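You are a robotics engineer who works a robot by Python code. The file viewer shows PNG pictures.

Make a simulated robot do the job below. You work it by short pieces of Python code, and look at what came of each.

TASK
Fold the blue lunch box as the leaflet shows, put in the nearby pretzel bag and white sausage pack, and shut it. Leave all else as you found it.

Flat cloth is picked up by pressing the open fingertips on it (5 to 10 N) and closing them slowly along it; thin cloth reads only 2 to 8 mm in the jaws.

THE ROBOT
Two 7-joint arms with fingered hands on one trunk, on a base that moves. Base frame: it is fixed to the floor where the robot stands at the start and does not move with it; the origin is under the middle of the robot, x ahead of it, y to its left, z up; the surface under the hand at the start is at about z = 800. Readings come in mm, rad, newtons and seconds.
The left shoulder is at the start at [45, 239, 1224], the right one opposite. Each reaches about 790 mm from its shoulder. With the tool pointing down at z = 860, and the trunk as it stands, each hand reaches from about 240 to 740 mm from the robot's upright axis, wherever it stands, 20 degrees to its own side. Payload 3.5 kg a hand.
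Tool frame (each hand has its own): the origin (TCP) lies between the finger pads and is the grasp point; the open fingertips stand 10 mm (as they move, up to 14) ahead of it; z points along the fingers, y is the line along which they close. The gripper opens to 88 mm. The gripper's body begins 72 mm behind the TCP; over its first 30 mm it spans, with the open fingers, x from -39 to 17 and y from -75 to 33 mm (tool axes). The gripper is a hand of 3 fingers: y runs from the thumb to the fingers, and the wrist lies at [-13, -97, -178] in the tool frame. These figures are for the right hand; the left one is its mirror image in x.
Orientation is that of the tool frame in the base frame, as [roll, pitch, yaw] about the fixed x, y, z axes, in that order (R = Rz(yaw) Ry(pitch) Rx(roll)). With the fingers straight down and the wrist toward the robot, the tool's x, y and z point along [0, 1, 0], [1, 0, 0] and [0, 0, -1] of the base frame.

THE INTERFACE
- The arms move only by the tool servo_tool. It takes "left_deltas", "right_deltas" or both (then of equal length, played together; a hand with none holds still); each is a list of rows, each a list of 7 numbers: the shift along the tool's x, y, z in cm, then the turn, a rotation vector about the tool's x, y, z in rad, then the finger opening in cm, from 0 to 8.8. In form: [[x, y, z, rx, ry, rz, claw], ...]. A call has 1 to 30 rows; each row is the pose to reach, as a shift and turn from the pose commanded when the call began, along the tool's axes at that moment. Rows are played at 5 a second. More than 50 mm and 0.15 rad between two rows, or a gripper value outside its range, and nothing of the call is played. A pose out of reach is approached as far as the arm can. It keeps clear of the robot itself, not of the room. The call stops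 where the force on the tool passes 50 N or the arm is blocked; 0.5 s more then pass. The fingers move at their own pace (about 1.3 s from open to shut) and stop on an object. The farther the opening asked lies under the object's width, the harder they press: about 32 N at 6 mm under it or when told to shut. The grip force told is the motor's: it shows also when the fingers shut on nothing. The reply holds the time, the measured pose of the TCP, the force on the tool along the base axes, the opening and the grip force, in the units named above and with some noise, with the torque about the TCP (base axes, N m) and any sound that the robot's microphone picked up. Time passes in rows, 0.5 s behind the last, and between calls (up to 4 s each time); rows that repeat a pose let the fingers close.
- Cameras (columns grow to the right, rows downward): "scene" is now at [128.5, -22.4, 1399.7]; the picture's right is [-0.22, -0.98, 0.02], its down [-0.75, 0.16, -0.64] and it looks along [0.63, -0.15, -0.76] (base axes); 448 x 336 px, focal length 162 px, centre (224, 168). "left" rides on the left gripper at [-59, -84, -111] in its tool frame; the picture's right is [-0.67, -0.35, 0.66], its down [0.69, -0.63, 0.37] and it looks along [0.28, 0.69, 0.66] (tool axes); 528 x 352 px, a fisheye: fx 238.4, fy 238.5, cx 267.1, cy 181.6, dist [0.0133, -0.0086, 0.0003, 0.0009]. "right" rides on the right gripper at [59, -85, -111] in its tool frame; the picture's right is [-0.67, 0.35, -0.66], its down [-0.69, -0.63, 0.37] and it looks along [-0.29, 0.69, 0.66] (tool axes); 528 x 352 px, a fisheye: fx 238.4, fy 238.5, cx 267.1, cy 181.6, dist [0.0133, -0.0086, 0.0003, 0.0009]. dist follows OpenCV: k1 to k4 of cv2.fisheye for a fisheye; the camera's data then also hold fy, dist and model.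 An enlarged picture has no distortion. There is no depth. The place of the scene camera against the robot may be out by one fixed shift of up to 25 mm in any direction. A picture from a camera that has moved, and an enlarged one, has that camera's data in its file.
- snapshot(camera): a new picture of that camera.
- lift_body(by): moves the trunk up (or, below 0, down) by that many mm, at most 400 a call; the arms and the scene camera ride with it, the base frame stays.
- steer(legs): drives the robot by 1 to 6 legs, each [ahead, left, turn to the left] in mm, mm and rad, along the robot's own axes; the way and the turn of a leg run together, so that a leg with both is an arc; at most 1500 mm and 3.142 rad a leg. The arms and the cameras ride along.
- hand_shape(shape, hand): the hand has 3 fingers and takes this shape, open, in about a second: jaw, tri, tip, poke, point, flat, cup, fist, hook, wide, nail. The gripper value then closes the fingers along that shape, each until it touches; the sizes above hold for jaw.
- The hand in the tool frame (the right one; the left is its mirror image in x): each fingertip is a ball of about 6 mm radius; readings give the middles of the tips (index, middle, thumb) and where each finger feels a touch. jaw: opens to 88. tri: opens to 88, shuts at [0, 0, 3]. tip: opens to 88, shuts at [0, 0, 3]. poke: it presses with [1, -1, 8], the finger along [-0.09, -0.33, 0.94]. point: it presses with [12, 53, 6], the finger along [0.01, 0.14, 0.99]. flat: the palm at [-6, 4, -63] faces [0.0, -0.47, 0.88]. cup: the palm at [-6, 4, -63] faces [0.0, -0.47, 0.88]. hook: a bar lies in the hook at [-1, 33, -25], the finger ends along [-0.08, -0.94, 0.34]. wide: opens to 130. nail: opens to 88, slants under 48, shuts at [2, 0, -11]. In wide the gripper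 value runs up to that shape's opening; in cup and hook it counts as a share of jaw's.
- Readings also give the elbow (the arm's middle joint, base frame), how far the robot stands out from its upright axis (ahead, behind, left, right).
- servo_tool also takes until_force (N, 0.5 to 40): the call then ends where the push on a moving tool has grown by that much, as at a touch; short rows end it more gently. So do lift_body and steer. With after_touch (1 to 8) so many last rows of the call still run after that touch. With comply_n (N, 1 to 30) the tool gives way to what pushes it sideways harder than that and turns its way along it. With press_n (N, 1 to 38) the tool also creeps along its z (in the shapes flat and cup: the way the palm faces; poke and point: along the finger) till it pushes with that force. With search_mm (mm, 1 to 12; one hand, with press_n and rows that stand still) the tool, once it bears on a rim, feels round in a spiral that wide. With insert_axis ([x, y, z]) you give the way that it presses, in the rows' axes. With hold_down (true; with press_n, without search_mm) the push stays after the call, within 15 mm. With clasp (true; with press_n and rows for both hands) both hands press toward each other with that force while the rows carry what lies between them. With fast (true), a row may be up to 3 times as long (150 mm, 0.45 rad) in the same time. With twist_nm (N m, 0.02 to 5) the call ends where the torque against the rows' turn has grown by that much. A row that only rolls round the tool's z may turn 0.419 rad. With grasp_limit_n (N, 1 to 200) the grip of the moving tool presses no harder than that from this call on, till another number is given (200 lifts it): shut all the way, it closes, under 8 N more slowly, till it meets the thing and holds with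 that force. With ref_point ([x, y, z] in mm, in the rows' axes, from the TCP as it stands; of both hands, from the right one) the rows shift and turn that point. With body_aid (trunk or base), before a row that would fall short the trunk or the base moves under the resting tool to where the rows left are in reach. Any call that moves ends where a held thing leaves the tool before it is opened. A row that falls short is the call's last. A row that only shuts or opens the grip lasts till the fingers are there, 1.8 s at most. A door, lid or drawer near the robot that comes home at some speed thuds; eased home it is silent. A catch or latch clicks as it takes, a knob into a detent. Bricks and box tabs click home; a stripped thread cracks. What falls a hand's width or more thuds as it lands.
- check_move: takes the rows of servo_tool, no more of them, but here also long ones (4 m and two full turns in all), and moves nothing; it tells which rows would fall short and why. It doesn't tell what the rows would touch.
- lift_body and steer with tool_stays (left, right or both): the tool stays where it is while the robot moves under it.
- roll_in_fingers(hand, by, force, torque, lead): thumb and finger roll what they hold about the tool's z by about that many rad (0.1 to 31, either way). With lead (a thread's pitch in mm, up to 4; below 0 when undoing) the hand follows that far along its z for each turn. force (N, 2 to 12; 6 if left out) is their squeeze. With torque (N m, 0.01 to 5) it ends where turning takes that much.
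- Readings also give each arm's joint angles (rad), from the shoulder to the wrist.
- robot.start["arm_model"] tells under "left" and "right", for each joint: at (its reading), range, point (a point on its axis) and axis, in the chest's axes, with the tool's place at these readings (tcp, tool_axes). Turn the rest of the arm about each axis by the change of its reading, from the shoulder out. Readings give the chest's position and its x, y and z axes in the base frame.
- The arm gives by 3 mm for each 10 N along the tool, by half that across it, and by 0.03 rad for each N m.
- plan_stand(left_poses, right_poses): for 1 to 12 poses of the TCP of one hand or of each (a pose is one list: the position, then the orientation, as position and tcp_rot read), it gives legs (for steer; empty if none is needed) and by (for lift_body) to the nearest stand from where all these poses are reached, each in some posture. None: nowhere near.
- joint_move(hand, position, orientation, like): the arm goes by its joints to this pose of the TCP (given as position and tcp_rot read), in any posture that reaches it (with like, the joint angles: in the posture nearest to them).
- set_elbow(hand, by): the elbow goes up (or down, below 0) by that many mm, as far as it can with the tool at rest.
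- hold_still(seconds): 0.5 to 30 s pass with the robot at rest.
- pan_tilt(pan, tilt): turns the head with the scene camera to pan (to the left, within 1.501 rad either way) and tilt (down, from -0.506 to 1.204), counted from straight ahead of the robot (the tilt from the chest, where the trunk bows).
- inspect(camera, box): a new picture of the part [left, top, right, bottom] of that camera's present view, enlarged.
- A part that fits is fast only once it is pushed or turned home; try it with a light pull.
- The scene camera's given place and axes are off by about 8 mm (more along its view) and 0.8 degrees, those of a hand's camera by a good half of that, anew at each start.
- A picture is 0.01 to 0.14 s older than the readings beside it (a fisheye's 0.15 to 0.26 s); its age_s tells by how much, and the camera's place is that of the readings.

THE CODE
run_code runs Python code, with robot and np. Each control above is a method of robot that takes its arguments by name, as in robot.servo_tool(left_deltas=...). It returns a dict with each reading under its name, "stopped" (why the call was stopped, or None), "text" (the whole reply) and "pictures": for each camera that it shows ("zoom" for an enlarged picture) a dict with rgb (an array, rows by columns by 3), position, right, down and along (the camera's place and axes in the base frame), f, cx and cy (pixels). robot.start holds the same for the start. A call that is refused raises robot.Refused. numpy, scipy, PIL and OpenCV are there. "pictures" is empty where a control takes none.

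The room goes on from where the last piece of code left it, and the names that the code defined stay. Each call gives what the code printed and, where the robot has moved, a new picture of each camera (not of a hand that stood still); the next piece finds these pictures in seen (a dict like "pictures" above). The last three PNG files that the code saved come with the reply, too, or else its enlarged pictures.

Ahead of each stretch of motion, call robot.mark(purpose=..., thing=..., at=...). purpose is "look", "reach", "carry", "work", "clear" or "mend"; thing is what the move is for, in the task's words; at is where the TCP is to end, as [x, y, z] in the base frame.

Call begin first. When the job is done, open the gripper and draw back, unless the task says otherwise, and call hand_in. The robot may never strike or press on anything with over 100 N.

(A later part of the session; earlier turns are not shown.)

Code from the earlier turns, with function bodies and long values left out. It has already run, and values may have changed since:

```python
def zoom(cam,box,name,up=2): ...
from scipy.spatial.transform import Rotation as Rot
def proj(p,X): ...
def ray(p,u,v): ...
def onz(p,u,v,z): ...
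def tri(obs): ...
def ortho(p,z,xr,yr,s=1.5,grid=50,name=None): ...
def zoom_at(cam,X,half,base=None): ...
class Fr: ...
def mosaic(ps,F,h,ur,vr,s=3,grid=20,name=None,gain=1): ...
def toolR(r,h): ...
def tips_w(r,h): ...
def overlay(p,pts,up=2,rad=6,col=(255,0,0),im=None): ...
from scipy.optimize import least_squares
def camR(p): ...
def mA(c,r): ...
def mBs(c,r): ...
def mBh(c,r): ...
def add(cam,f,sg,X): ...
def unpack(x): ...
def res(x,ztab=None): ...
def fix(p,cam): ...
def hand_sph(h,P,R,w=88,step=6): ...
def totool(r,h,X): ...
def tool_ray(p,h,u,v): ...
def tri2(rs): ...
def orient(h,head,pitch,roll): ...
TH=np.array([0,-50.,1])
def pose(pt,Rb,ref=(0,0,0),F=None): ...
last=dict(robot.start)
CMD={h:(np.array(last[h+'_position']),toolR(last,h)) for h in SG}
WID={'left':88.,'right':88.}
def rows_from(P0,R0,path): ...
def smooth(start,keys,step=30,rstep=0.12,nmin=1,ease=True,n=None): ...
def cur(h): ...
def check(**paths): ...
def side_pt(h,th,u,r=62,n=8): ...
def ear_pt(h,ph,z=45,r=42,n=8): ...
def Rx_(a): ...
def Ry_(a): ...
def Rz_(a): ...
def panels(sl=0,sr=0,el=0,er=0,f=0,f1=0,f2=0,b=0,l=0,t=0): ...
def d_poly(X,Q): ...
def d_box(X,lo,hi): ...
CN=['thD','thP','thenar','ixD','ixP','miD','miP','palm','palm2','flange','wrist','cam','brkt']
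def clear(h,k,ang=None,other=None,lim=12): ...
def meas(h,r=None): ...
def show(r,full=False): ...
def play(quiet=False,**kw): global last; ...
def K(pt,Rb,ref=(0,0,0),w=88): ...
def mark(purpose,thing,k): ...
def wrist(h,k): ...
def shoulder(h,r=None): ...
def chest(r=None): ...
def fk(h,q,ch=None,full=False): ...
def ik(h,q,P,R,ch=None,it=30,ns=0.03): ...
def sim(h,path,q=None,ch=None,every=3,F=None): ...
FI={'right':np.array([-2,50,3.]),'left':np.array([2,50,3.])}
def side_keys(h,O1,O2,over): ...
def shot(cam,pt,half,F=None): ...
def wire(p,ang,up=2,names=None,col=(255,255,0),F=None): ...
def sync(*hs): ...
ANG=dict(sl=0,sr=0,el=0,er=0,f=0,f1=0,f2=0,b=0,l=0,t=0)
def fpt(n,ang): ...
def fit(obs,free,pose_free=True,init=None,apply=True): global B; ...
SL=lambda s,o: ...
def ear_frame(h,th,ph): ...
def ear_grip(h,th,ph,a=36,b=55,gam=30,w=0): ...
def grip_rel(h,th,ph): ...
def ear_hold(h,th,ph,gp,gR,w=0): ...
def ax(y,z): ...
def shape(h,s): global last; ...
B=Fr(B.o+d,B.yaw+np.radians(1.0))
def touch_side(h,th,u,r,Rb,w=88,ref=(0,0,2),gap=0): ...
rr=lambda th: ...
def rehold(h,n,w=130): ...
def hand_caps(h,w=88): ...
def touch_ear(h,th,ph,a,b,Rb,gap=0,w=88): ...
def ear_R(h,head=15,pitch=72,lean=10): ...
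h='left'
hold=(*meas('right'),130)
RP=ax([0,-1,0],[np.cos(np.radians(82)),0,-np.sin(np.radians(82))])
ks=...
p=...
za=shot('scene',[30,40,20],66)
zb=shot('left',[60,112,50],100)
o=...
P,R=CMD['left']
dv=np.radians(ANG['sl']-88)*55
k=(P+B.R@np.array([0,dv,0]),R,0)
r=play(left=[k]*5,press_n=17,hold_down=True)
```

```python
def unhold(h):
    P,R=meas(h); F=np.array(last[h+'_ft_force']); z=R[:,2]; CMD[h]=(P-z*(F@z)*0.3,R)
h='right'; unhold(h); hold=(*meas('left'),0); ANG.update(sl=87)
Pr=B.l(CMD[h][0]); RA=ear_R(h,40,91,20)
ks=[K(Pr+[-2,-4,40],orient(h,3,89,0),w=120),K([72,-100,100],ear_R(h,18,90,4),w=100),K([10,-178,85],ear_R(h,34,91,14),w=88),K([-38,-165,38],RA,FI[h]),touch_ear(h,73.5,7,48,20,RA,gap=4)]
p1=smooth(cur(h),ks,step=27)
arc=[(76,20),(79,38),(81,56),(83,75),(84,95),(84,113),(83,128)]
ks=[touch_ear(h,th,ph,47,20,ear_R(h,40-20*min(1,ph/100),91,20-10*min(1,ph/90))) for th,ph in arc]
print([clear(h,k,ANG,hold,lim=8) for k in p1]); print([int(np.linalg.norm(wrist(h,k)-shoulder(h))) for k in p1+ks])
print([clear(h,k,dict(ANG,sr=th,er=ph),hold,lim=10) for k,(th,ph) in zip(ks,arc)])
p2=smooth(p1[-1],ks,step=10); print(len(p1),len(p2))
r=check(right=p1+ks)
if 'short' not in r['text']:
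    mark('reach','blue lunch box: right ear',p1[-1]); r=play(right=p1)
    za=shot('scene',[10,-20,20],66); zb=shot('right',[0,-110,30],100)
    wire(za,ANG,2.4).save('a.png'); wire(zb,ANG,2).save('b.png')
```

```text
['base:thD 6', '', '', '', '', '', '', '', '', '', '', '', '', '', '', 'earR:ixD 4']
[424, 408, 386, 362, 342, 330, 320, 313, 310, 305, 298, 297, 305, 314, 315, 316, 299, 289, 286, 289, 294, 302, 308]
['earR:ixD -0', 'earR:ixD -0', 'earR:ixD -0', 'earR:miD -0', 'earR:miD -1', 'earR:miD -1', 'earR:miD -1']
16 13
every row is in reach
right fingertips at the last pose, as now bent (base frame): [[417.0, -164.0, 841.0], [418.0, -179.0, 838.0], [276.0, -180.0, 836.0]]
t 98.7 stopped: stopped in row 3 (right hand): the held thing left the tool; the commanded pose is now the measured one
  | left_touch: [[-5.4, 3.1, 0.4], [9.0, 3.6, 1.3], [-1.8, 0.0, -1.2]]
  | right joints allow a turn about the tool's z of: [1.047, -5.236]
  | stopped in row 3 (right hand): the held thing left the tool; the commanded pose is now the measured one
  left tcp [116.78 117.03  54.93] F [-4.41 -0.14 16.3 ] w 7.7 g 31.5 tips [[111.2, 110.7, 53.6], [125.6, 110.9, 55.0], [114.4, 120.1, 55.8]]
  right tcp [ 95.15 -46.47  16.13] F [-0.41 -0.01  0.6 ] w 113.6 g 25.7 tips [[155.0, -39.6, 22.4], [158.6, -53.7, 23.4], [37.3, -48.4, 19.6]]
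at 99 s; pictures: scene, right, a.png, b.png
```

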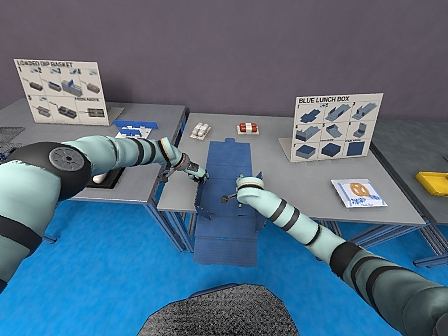

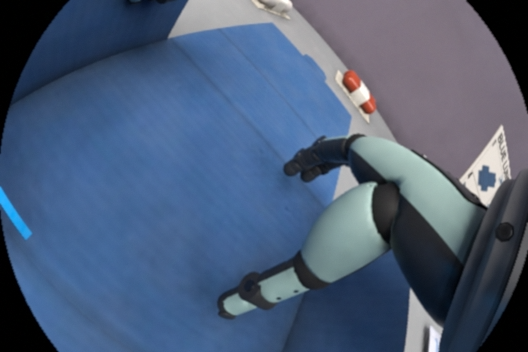

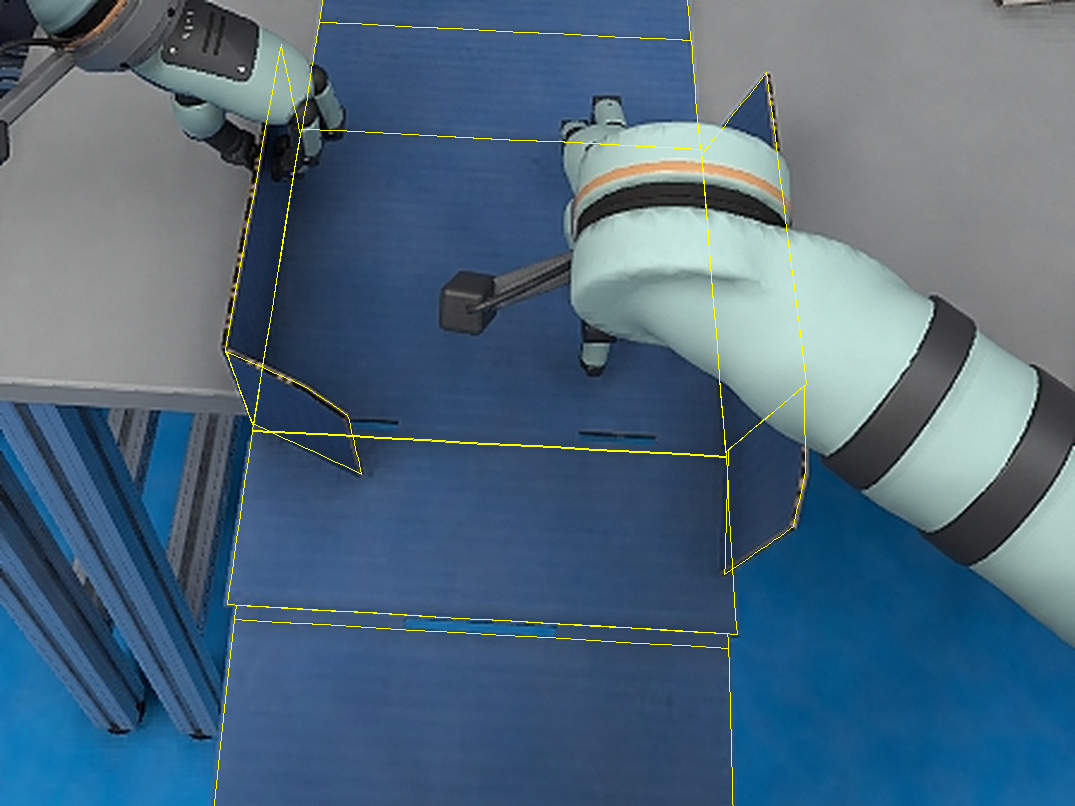

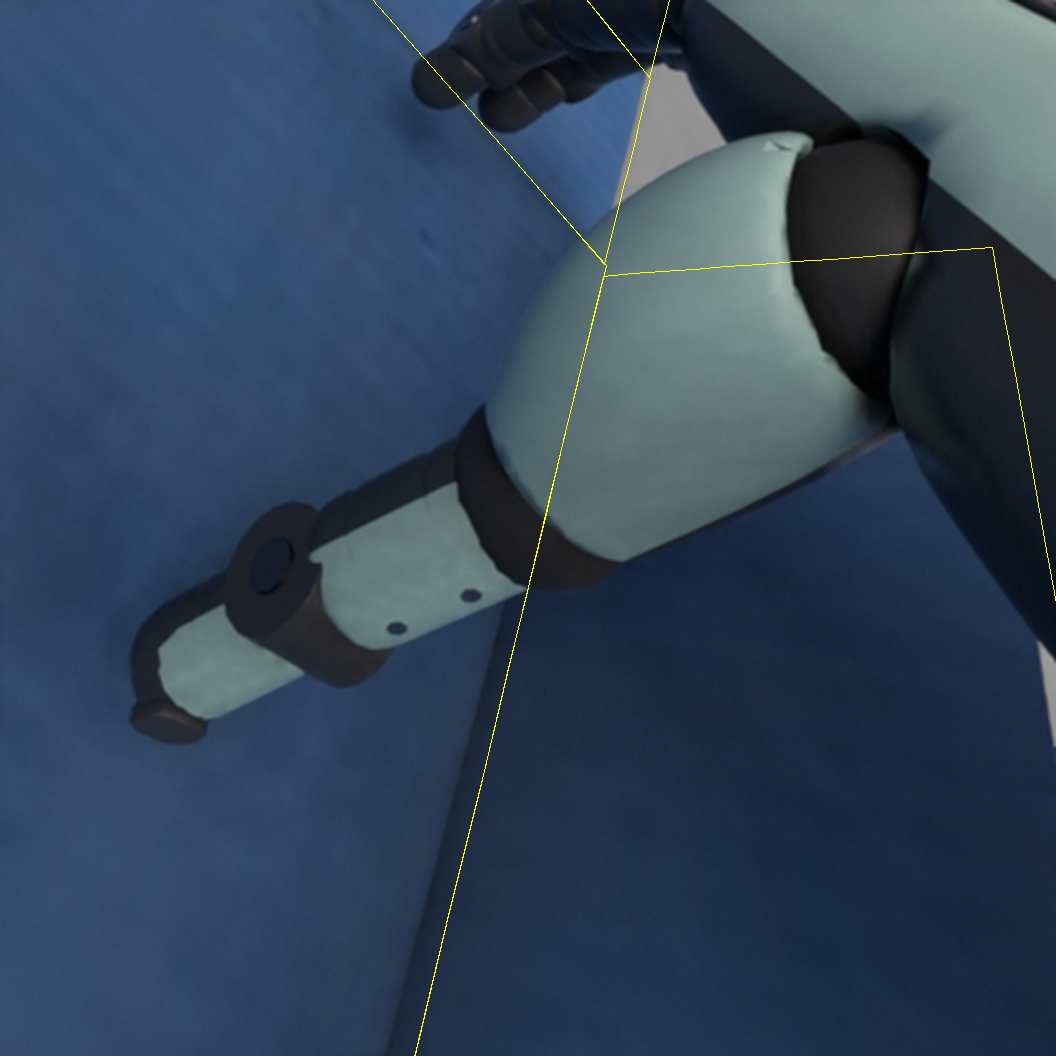

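```python
sync(h); WID[h]=122
ks1=[K([88,-62,62],orient(h,8,89,0),w=122),K([66,-108,100],ear_R(h,18,90,4),w=102),K([10,-178,85],ear_R(h,34,91,14),w=88),K([-38,-165,38],RA,FI[h]),touch_ear(h,73.5,7,48,20,RA,gap=4)]
p1=smooth(cur(h),ks1,step=27)
print([clear(h,k,ANG,hold,lim=8) for k in p1])
r=play(right=p1)
if not r['stopped'] and abs(r['right_width']-88)<5:
    sync(h); p2=smooth(cur(h),ks,step=10)
    mark('work','blue lunch box: fold the right ear in',p2[-1]); r=play(right=p2,until_force=6)
za=shot('scene',[10,-20,20],66); zb=shot('left',[20,0,30],90)
A=dict(ANG,sr=75,er=130)
wire(za,A,2.4).save('a.png'); wire(zb,A,2).save('b.png')
```

```text
['', '', '', '', '', '', '', '', '', '', '', '', '', '', 'earR:ixD 4']
t 102.9 stopped: None
  | left_touch: [[-4.9, 2.7, 1.3], [8.7, 3.1, 1.0], [-2.1, 0.3, -1.1]]
  | right joints allow a turn about the tool's z of: [1.047, -0.349]
  left tcp [117.91 115.88  54.33] F [-2.4   0.09 16.7 ] w 7.7 g 32.0 tips [[113.0, 110.7, 52.8], [126.7, 109.7, 54.5], [116.2, 119.9, 55.2]]
  right tcp [ -87.02 -154.24    5.23] F [-0.45  0.92  0.5 ] w 89.7 g 0.0 tips [[-51.9, -119.7, 15.1], [-43.2, -128.7, 10.2], [-125.4, -184.9, -5.3]]
t 108.0 stopped: None
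  | left_touch: [[-5.1, 2.9, 1.0], [9.1, 3.1, 1.2], [-2.1, 0.7, -1.4]]
  | right_touch: [-, [-14.5, 58.3, -9.8], -]
  | right joints allow a turn about the tool's z of: [0.698, -4.887]
  left tcp [117.78 116.77  52.73] F [-2.62 -0.28 16.7 ] w 7.7 g 32.0 tips [[112.9, 111.5, 51.2], [126.6, 110.6, 52.9], [116.0, 120.8, 53.6]]
  right tcp [-26.54 -86.18  28.83] F [-0.05  0.19  0.3 ] w 89.2 g 0.1 tips [[18.6, -64.1, 30.2], [23.4, -76.1, 26.5], [-73.6, -103.6, 26.3]]
at 108 s; pictures: scene, right, a.png, b.png
```

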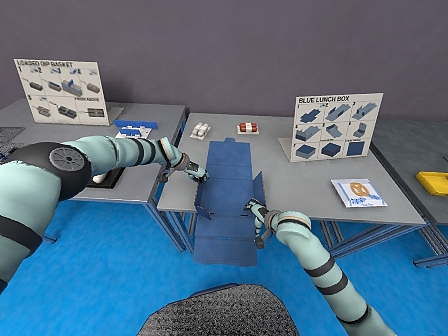

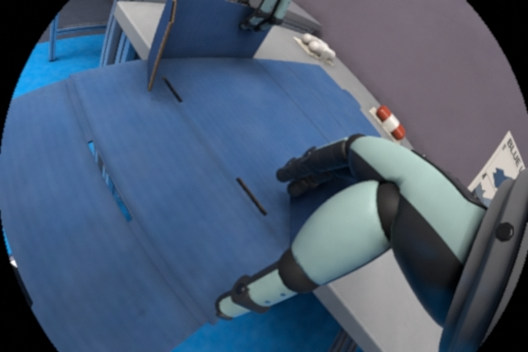

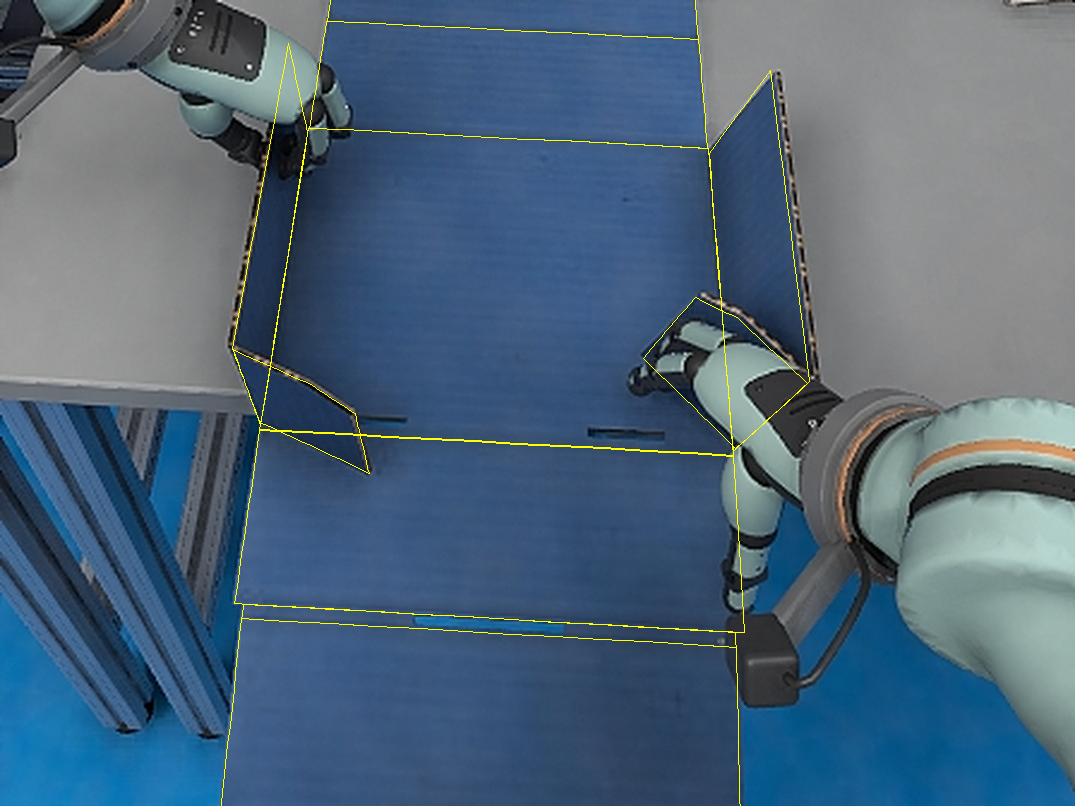

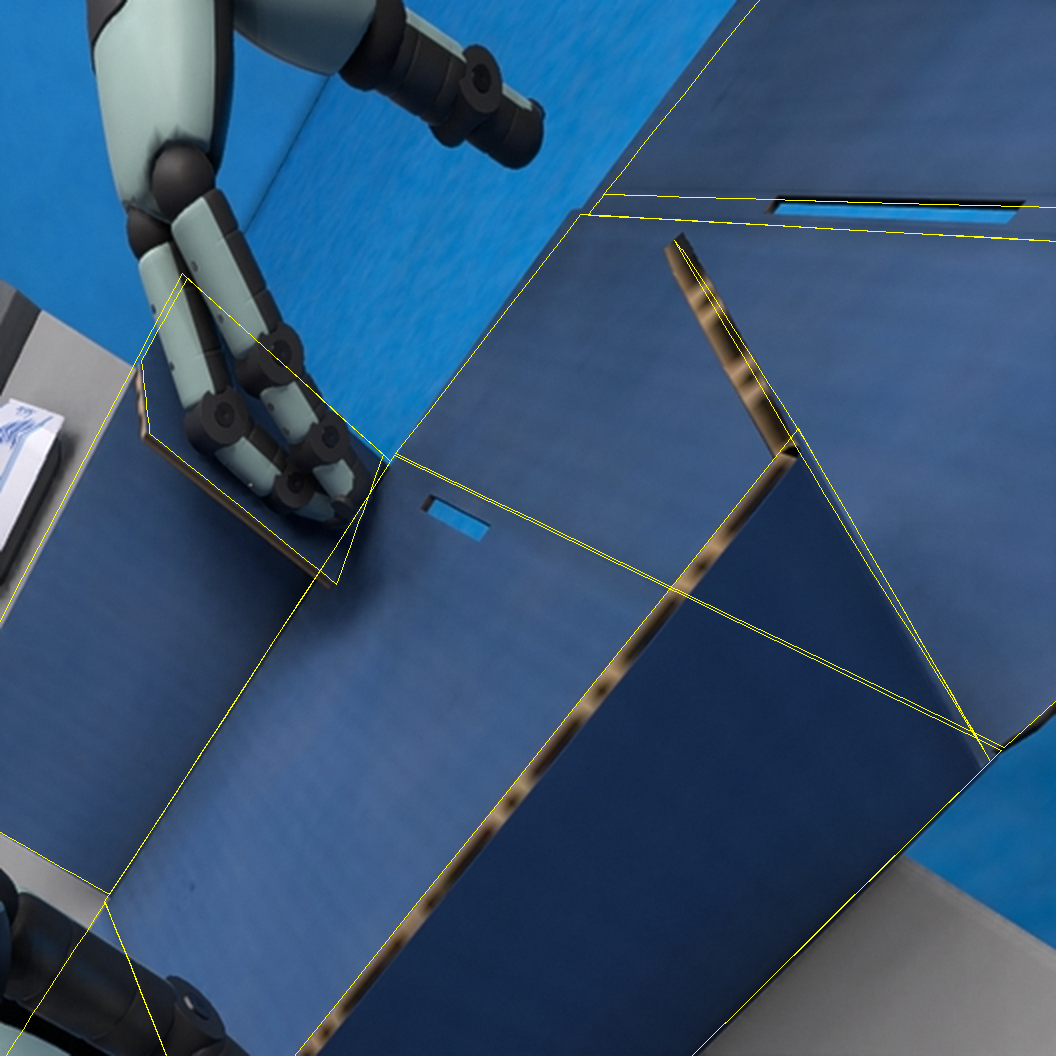

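```python
h='right'; sync(h); hold=(*meas('left'),0); FR=FI['right']
ANG.update(sr=72,er=69)
O0=orient(h,52,38,0)
ks=[touch_ear(h,76,98,47,24,ear_R(h,22,91,10)),touch_ear(h,73,62,47,28,ear_R(h,30,88,10),gap=3),K([-72,-128,30],orient(h,46,68,0),FR),K([-104,-136,-12],orient(h,52,46,0),FR),K([-114,-116,-37],O0,FR),K([-116,-88,-35],O0,FR)]
pa=smooth(cur(h),ks,step=24,rstep=0.11)
print(len(pa),[clear(h,k,ANG,hold,lim=8) for k in pa]); print([int(np.linalg.norm(wrist(h,k)-shoulder(h))) for k in pa])
def front_pt(f,r,v,n=8):
    t=np.radians(f); return np.array([-0.5-r*np.cos(t)-n*np.sin(t),v,-0.8+r*np.sin(t)-n*np.cos(t)])
def inner_pt(t,r,v,n=8,f=90,share=0.5):
    o=np.array([-0.5,v,-0.8]); d=lambda a:np.array([-np.cos(np.radians(a)),0,np.sin(np.radians(a))]); no=lambda a:np.array([-np.sin(np.radians(a)),0,-np.cos(np.radians(a))])
    return o+78*d(f)+6*d(f+t*share)+r*d(f+t)+n*no(f+t)
def two_pt(Fp,Tp,zhint,S=100.):
    """finger pair at Fp (its v is solved), thumb at Tp"""
    Fp=np.array(Fp,float); Tp=np.array(Tp,float); d2=(Fp[0]-Tp[0])**2+(Fp[2]-Tp[2])**2; Fp[1]=Tp[1]+np.sqrt(S*S-d2)
    y=(Fp-Tp)/S; z=np.array(zhint,float); z-=y*(z@y); Rb=ax(y,z)
    return K(Tp,Rb,TH),Fp
raise_=[(5,-86,orient(h,52,37,-2)),(20,-84,orient(h,51,35,-8)),(35,-82,orient(h,49,33,-16)),(50,-78,orient(h,46,30,-26)),(65,-74,orient(h,43,27,-37)),(78,-72,orient(h,40,24,-46)),(89,-66,orient(h,38,22,-52))]
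kr_=[K(front_pt(f,118,v),Rb_,FR) for f,v,Rb_ in raise_]
for k,(f,_,_) in zip(kr_,raise_): print(f,clear(h,k,dict(ANG,f=f,er=max(69,f),el=max(67,f)),hold,lim=12),B.l(k[0]+k[1]@TH).round())
for t,r2,zh in ((0,36,(.75,.55,-.35)),(25,40,(.72,.5,-.45)),(50,44,(.62,.4,-.65)),(75,48,(.45,.3,-.85)),(100,50,(.25,.25,-.95)),(125,50,(.1,.25,-.97)),(150,48,(0,.25,-.97))):
    k,Fp=two_pt(inner_pt(t,r2,0),[22,-121,58],zh)
    print(t,Fp.round(),clear(h,k,dict(ANG,sr=88,f=90,er=90,el=90,f1=t/2,f2=t/2),hold,lim=12),B.l(wrist(h,k)).round())
    kr_.append(k)
q=sim(h,pa,every=4); sim(h,kr_,q,every=2)
r=check(right=pa[1::2]+[pa[-1]]+kr_)
```

```text
14 ['earR:miP 1', 'earR:ixD -7', '', '', '', '', '', '', '', '', '', '', 'inner:ixP 6', 'inner:ixP -1']
[294, 280, 273, 272, 280, 292, 310, 338, 372, 408, 444, 472, 470, 467]
5 inner:ixP -9 [-156. -136.  -77.]
20 inner:miD -5 [-142. -137.  -48.]
35 inner:miP -4 [-118. -140.  -20.]
50 inner:miD -5 [ -85. -141.    7.]
65 inner:miD -5 [ -46. -143.   31.]
78 inner:miD -5 [ -11. -146.   49.]
89 sideR:thP -3, earR:thP -2, inner:miD -4 [  17. -143.   59.]
0 [ -9. -48. 119.] sideR:thP -4, earR:thP -1, front:thP 2, strip:thP 7, inner:miD -6 [ -89. -265.   97.]
25 [ 10. -46. 123.] sideR:thP -5, earR:thP -2, front:thP 2, strip:thP 5, inner:miD -4 [ -95. -252.  118.]
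50 [ 31. -41. 117.] sideR:thP -7, earR:thP 1, front:thP 3, strip:thP 4, inner:miD -3 [ -85. -239.  154.]
75 [ 47. -35. 102.] sideR:thP -8, earR:thP 6, front:thP 8, strip:thP 5, inner:thP -1 [ -59. -220.  192.]
100 [ 55. -29.  80.] sideR:thP -8, earR:thP 11, strip:thP 9, inner:thP -4 [ -20. -197.  222.]
125 [ 50. -25.  58.] sideR:thD -7, strip:thP 11, inner:thP -5 [  17. -168.  237.]
150 [ 36. -23.  41.] sideR:thD -6, strip:thP 11, inner:ixD -4 [  39. -140.  242.]
0 [-0.18  0.33 -0.31  2.26  0.58 -1.42  0.77] elbow [-344. -333.  134.] err 0.0 0.00
4 [-0.5   0.71 -0.31  2.31  0.56 -0.67  0.31] elbow [-400. -442.  214.] err 0.0 0.00
8 [-0.51  0.9  -0.55  1.96  0.34  0.34 -0.1 ] elbow [-383. -477.  249.] err 0.0 0.00
12 [-0.32  0.69 -0.76  1.49  0.06  0.94 -0.26] elbow [-363. -424.  187.] err 0.0 0.00
13 [-0.32  0.67 -0.76  1.51  0.07  0.91 -0.27] elbow [-364. -419.  184.] err 0.0 0.00
0 [-0.37  0.74 -0.73  1.68  0.1   0.82 -0.28] elbow [-371. -437.  201.] err 0.0 0.00
2 [-0.35  0.86 -0.67  1.86  0.07  0.74 -0.32] elbow [-352. -462.  223.] err 0.0 0.00
4 [-0.24  0.95 -0.6   1.93  0.    0.66 -0.38] elbow [-309. -473.  235.] err 0.0 0.00
6 [-0.1   0.98 -0.58  1.9  -0.06  0.59 -0.41] elbow [-271. -469.  237.] err 0.0 0.00
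8 [-0.1   0.88 -0.55  1.95  0.09  0.37 -0.31] elbow [-277. -452.  214.] err 0.0 0.00
10 [ 0.15  1.03 -0.66  2.1   0.55 -0.35  0.13] elbow [-207. -459.  251.] err 0.0 0.00
12 [ 0.74  1.12 -1.1   1.95  1.32 -0.78  0.16] elbow [ -95. -419.  322.] err 0.0 0.00
13 [ 0.9   1.05 -1.22  1.85  1.58 -0.96  0.04] elbow [ -67. -391.  333.] err 0.0 0.00
every row is in reach
right fingertips at the last pose, as now bent (base frame): [[420.0, -129.0, 842.0], [433.0, -134.0, 840.0], [386.0, -221.0, 860.0]]
at 108 s; pictures: scene
```

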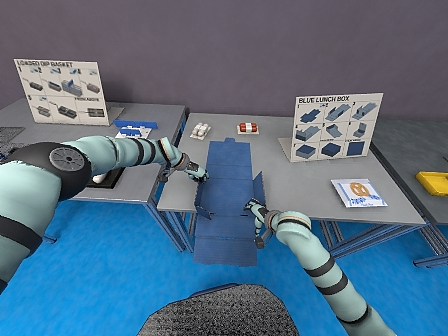

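```python
def hand_caps(h,w=88):
    a=w/2+6
    if w<=88:
        k=(88-w)/88; ip=(0,-42+24*k,-13+1*k); mcp=(0,-31+10*k,-38); zt=2; pip=(a-7+20*k,-25); tt=(0,-a,1)
    else:
        k=(w-88)/42; ip=(0,-42-15*k,-13-6*k); mcp=(0,-31-8*k,-38-4*k); zt=2-13*k; pip=(43+10*k,-25-8*k); tt=(0,-a,1-13*k)
    th=(0,(mcp[1]-16)/2,-57)
    caps=[(tt,ip,6.3),(ip,mcp,7.5),(th,(0,-17,-72),14),
      ((5,a,zt),(6,*pip),6.3),((6,*pip),(8,29,-62),7.5),((-9,a,zt+1),(-10,pip[0]+3,pip[1]),6.3),((-10,pip[0]+3,pip[1]),(-12,29,-62),7.5),
      ((-6,18,-70),(-8,-10,-90),17),((-8,-10,-90),(-10,-35,-105),24),((-13,-62,-131),(-13,-70,-142),42),((-13,-97,-178),(-13,-97,-178),52),((62,-92,-118),(62,-92,-118),18),((62,-92,-118),(20,-62,-128),12),(mcp,th,10)]
    m=np.array([-1 if h=='left' else 1,1,1])
    return [(np.array(p)*m,np.array(q)*m,r) for p,q,r in caps]
CN.append('mcp')
XS,RSs,IDS=hand_sph('right',np.zeros(3),np.eye(3),88,step=2.5)
FM=np.isin(IDS,[3,5]); TM=np.isin(IDS,[0,1])
def solve_roll(t,r2,R0,T0,sr=88,share=0.5):
    Pn=panels(**dict(ANG,sr=sr,f=90,er=90,el=90,f1=t*share,f2=t*(1-share)))
    Q=Pn['inner']; dr=Q[1]-Q[0]; dr[1]=0; dr/=np.linalg.norm(dr); nn=np.array([-np.sin(np.radians(90+t)),0,-np.cos(np.radians(90+t))])
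    def f(x):
        Rb=Rot.from_rotvec(x[3:]).as_matrix()@R0; T=x[:3]; X=(XS-TH)@Rb.T+T; Fp=T+Rb@(FR-TH)
        di=((X[FM]-Q[0])@nn-RSs[FM]-0.8).min()
        Qs=Pn['sideR']; ds=d_poly(X[TM],Qs)-RSs[TM]-0.8
        o=[di*3,ds.min()*3,((Fp-Q[0])@dr-r2)*0.5,(T[0]-T0[0])*0.25,(T[2]-T0[2])*0.2,*(x[3:]*8)]
        for n in ('inner','front','strip','sideR','earR'):
            m=~FM if n=='inner' else (~TM if n=='sideR' else np.ones(len(X),bool))
            o.append(min(0,(d_poly(X[m],Pn[n])-RSs[m]-0.8).min()-(3 if n in('inner','earR') else 5))*1.5)
        return np.array(o)
    s=least_squares(f,np.concatenate([T0+[0,-10,0],np.zeros(3)]),diff_step=None,x_scale=[1,1,1,.01,.01,.01])
    Rb=Rot.from_rotvec(s.x[3:]).as_matrix()@R0
    return K(s.x[:3],Rb,TH),Rb,s.x[:3],s.fun
ROLL={}
for t,r2,zh in ((0,36,(.7,.6,-.35)),(25,40,(.68,.55,-.45)),(50,44,(.6,.5,-.6)),(75,48,(.48,.4,-.8)),(100,48,(.35,.35,-.9)),(125,48,(.2,.3,-.95)),(150,44,(.05,.3,-.97))):
    T0=np.array([28,-126,52 if t<90 else 52-(t-90)*0.35])
    k0,Fp=two_pt(inner_pt(t,r2,0),T0,zh)
    k,Rb_,T,fun=solve_roll(t,r2,B.R.T@k0[1],T0); ROLL[t]=k
    print(t,'thumb',T.round(),'fing',B.l(k[0]+k[1]@FR).round(),'z',Rb_[:,2],clear(h,k,dict(ANG,sr=88,f=90,er=90,el=90,f1=t/2,f2=t/2),hold,lim=8),B.l(wrist(h,k)).round())
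```

```text
0 thumb [  27. -121.   52.] fing [-12. -58. 119.] z [ 0.66  0.71 -0.25] sideR:thD 0, earR:thP 8, inner:miD -0 [ -63. -282.   75.]
25 thumb [  28. -121.   52.] fing [  9. -53. 124.] z [ 0.68  0.63 -0.39] sideR:thD -0, earR:thP 6, inner:miD -0 [ -74. -270.   96.]
50 thumb [  28. -121.   52.] fing [ 31. -46. 118.] z [ 0.61  0.52 -0.6 ] sideR:thP -0, earR:thP 6, inner:miD -0 [ -71. -255.  134.]
75 thumb [  28. -124.   52.] fing [ 48. -40. 101.] z [ 0.47  0.38 -0.8 ] sideR:thP 0, inner:ixD -0 [ -53. -237.  176.]
100 thumb [  28. -128.   50.] fing [ 53. -37.  82.] z [ 0.31  0.26 -0.91] sideR:thP 0, inner:ixD -0 [ -27. -222.  200.]
125 thumb [  28. -133.   51.] fing [ 50. -36.  62.] z [ 0.12  0.1  -0.99] sideR:thP 0, inner:ixD 0 [  10. -200.  224.]
150 thumb [  28. -138.   37.] fing [ 37. -39.  49.] z [ 0.04  0.14 -0.99] sideR:mcp -1, inner:ixD 0 [  32. -210.  208.]
at 108 s; pictures: none, as the robot has not moved
```

```python
def touch_front(f,r,v,Rb,gap=0):
    t=np.radians(f); no=np.array([-np.sin(t),0,-np.cos(t)]); T=np.array([[5,50,2],[-9,50,3.]])
    off=((T-FR)@Rb.T)@no
    return K(front_pt(f,r,v,7.1+gap-off.min()),Rb,FR)
sync('right')
ks=[touch_ear(h,76,98,47,24,ear_R(h,22,91,10)),touch_ear(h,73,62,47,28,ear_R(h,30,88,10),gap=3),K([-72,-128,30],orient(h,46,68,0),FR),K([-104,-136,-12],orient(h,52,46,0),FR),K([-114,-118,-40],O0,FR),K([-116,-88,-39],O0,FR)]
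pa=smooth(cur(h),ks,step=24,rstep=0.11)
print([clear(h,k,ANG,hold,lim=8) for k in pa])
r=check(right=pa)
if 'short' not in r['text']:
    mark('reach','blue lunch box: front wall',pa[-1]); r=play(right=pa); print(r['right_joint angles'])
    za=shot('scene',[-20,-20,20],72); zb=shot('left',[20,0,30],90); zc=shot('right',[-100,-90,0],90)
    wire(za,ANG,2.4).save('a.png'); wire(zb,ANG,2).save('b.png'); wire(zc,ANG,2).save('c.png')
```

```text
['earR:miP 2', 'earR:miP -8', '', '', '', '', '', '', '', '', '', '', '', 'inner:ixP 3']
every row is in reach
right fingertips at the last pose, as now bent (base frame): [[256.0, -149.0, 764.0], [265.0, -159.0, 763.0], [209.0, -190.0, 686.0]]
t 111.2 stopped: None
  | left_touch: [[-3.9, 3.0, 1.2], [10.8, 2.1, 1.8], [-1.8, -0.6, -1.7]]
  | right joints allow a turn about the tool's z of: [0.349, -5.585]
  left tcp [117.5  116.28  52.83] F [-2.72  0.11 17.1 ] w 5.9 g 32.2 tips [[114.4, 111.2, 50.5], [127.0, 109.6, 52.6], [115.0, 120.4, 53.0]]
  right tcp [-138.87 -112.02  -76.67] F [ 0.66 -0.55  0.3 ] w 89.2 g 0.0 tips [[-122.9, -83.6, -38.3], [-111.7, -90.8, -39.1], [-157.6, -136.3, -116.4]]
[-0.325, 0.654, -0.747, 1.497, 0.04, 0.908, -0.255]
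at 111 s; pictures: scene, right, a.png, b.png, c.png
```

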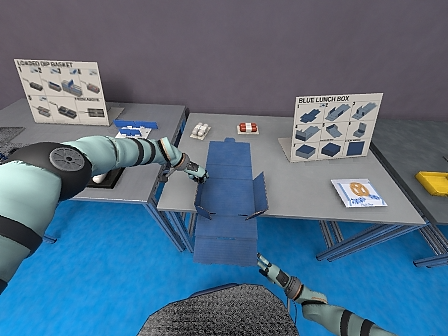

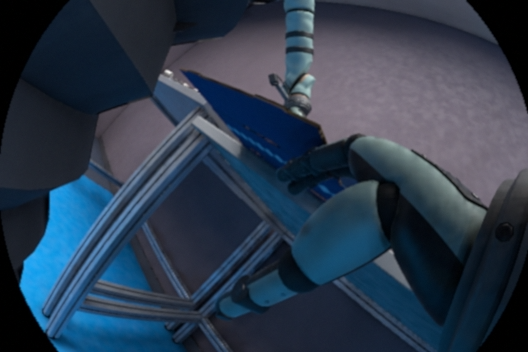

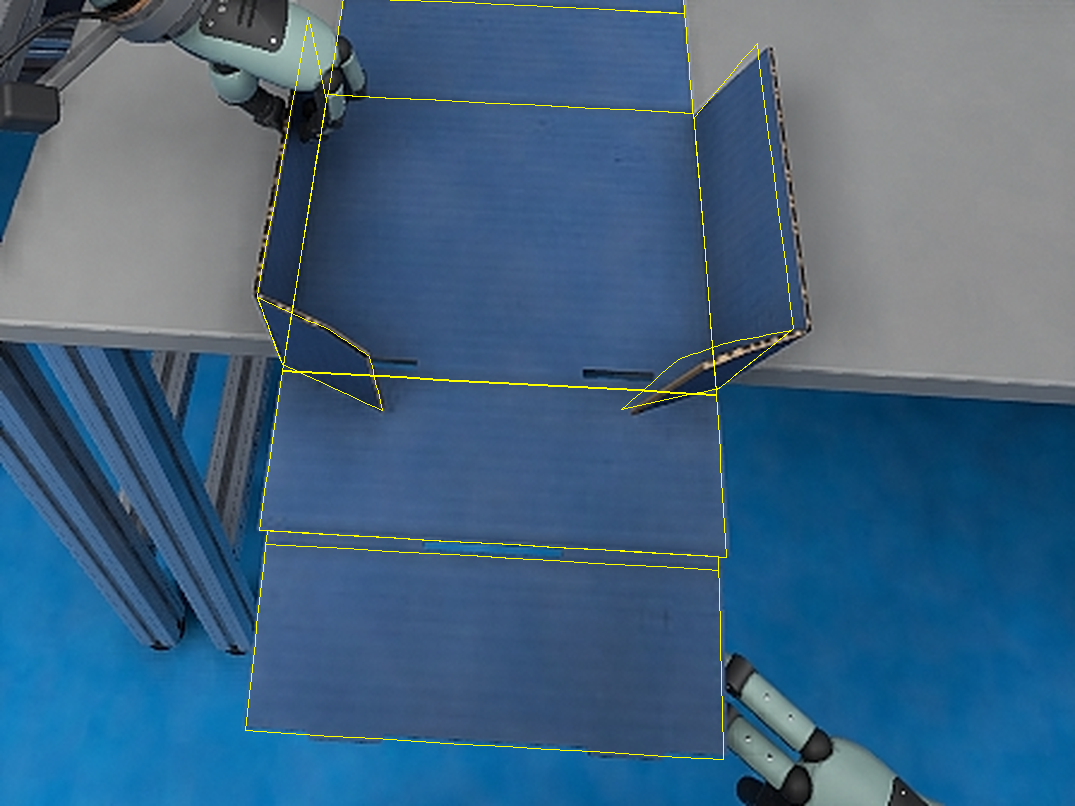

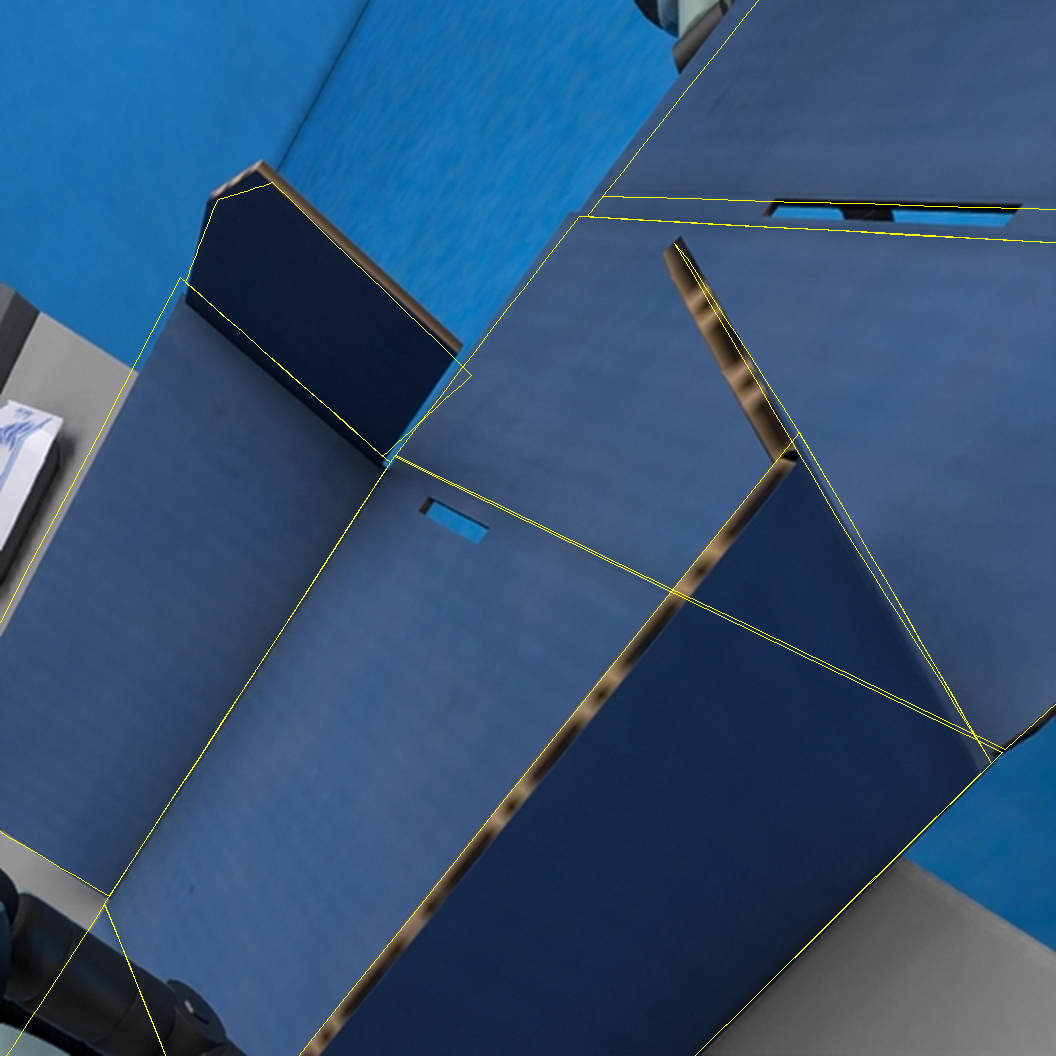

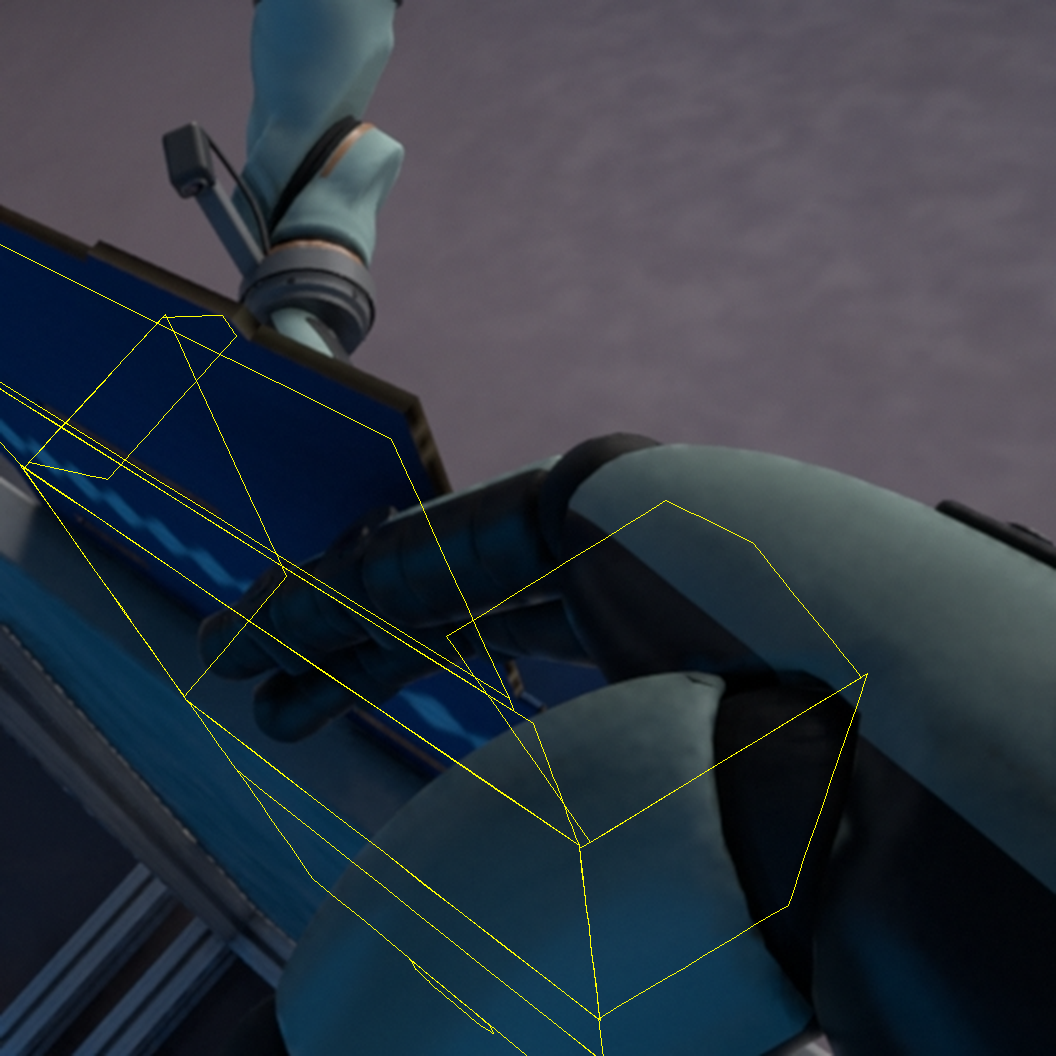

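```python
o=[(za,583,369,2.4,SL(-1,0)),(za,654,372,2.4,SL(-1,1)),(za,418,361,2.4,SL(1,0)),(za,770,48,2.4,('sideR',2)),(za,807,331,2.4,('sideR',3)),(za,258,294,2.4,('sideL',3)),(za,383,409,2.4,('earL',4)),(za,370,355,2.4,('earL',3)),(za,633,410,2.4,('earR',4)),(za,703,365,2.4,('earR',3)),(za,726,557,2.4,('front',1)),(za,260,529,2.4,('front',2)),(zb,776,455,2,('sideL',3)),(zb,263,161,2,('earR',3))]
fit(o,['sl','sr','el','er','f'])
def lwall(th,n=16):
    """set the held left wall to th degrees and press on"""
    unhold('left'); P,R=meas('left'); dv=np.radians(ANG['sl']-th)*B.l(P)[2]
    k=(P+B.R@np.array([0,dv,0]),R,0); sync('left'); mark('work','blue lunch box: hold the left side wall',k)
    r=play(left=[k]*2,press_n=n,hold_down=True); ANG['sl']=th; return r
lwall(83)
sync('right')
raise_=[(3,-86,orient(h,52,37,-2)),(20,-85,orient(h,51,35,-8)),(35,-84,orient(h,49,33,-16)),(50,-84,orient(h,46,30,-26)),(65,-84,orient(h,43,27,-36)),(80,-84,orient(h,41,24,-45))]
ks=[touch_front(f,118,v,Rb_) for f,v,Rb_ in raise_]
for k,(f,_,_) in zip(ks,raise_): print(f,clear(h,k,dict(ANG,f=f,sr=58,er=max(66,f),el=max(67,f)),lim=12),B.l(k[0]+k[1]@TH).round())
p=smooth(cur(h),ks,step=10,rstep=0.09)
r=check(right=p)
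if 'short' not in r['text']:
    mark('work','blue lunch box: fold the front wall up',p[-1]); r=play(right=p,until_force=7); print(r['right_joint angles'])
    za=shot('scene',[10,-20,40],72); zb=shot('left',[20,0,60],100); zc=shot('right',[0,-100,50],90)
    A=dict(ANG,f=80,er=82,el=82)
    wire(za,A,2.4).save('a.png'); wire(zb,A,2).save('b.png'); wire(zc,A,2).save('c.png')
```

```text
res [0.2 0.7 0.6 1.  0.8 0.5 0.1 0.1 1.4 0.5 0.3 0.6 1.1 0.9]
origin in B0 [-52.73 -19.18   0.  ] yaw 0.67 {'sl': np.float64(87.0), 'sr': np.float64(66.2), 'el': np.float64(66.7), 'er': np.float64(64.7), 'f': np.float64(-7.7)}
t 111.9 stopped: None
  | left_touch: [[-6.1, 1.3, 1.5], [6.1, 1.7, 4.2], [-2.4, -0.7, -0.5]]
  | left joints allow a turn about the tool's z of: [0.175, -2.967]
  left tcp [115.68 121.51  53.53] F [-1.7   1.31 14.9 ] w 6.6 g 32.1 tips [[111.3, 116.5, 51.5], [122.9, 115.5, 52.9], [113.2, 125.6, 53.7]]
  right tcp [-139.38 -112.17  -76.77] F [ 0.79  0.52 -0.3 ] w 89.2 g 0.1 tips [[-123.4, -83.6, -38.6], [-112.1, -90.7, -39.4], [-158.2, -136.7, -116.3]]
3 inner:ixP -7 [-156. -136.  -81.]
20 inner:miD -5 [-142. -138.  -50.]
35 inner:miP -2 [-120. -142.  -23.]
50 inner:miD 1 [ -89. -147.    4.]
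65 inner:miD 0 [ -52. -152.   28.]
80 sideR:thD 11, earR:thD 11, inner:miD 0 [ -11. -157.   48.]
every row is in reach
right fingertips at the last pose, as now bent (base frame): [[338.0, -169.0, 911.0], [347.0, -176.0, 920.0], [345.0, -248.0, 851.0]]
t 119.9 stopped: stopped in row 21 (right hand): the force on the tool changed by as much as was asked; the commanded pose now lies on the row's line, as far along as the tool got
  | left_touch: [[-7.6, 4.0, 7.7], [5.1, 1.5, 7.3], [-1.7, -12.9, -19.3]]
  | right_touch: [-, [-13.4, 59.9, -8.1], -]
  | right joints allow a turn about the tool's z of: [1.745, -1.396]
  | stopped in row 21 (right hand): the force on the tool changed by as much as was asked; the commanded pose now lies on the row's line, as far along as the tool got
  left tcp [118.6  121.05  49.03] F [ 1.2   4.78 16.  ] w 8.0 g 32.4 tips [[115.2, 116.0, 47.8], [126.8, 117.9, 49.3], [115.9, 128.9, 47.8]]
  right tcp [ -56.68 -122.49   65.73] F [-0.94 -1.91 -4.6 ] w 89.2 g 0.1 tips [[-67.1, -85.1, 97.6], [-54.8, -90.4, 103.6], [-48.4, -157.0, 30.2]]
[-0.274, 0.963, -0.571, 1.923, -0.035, 0.707, -0.38]
at 120 s; pictures: scene, right, left, a.png, b.png, c.png
```

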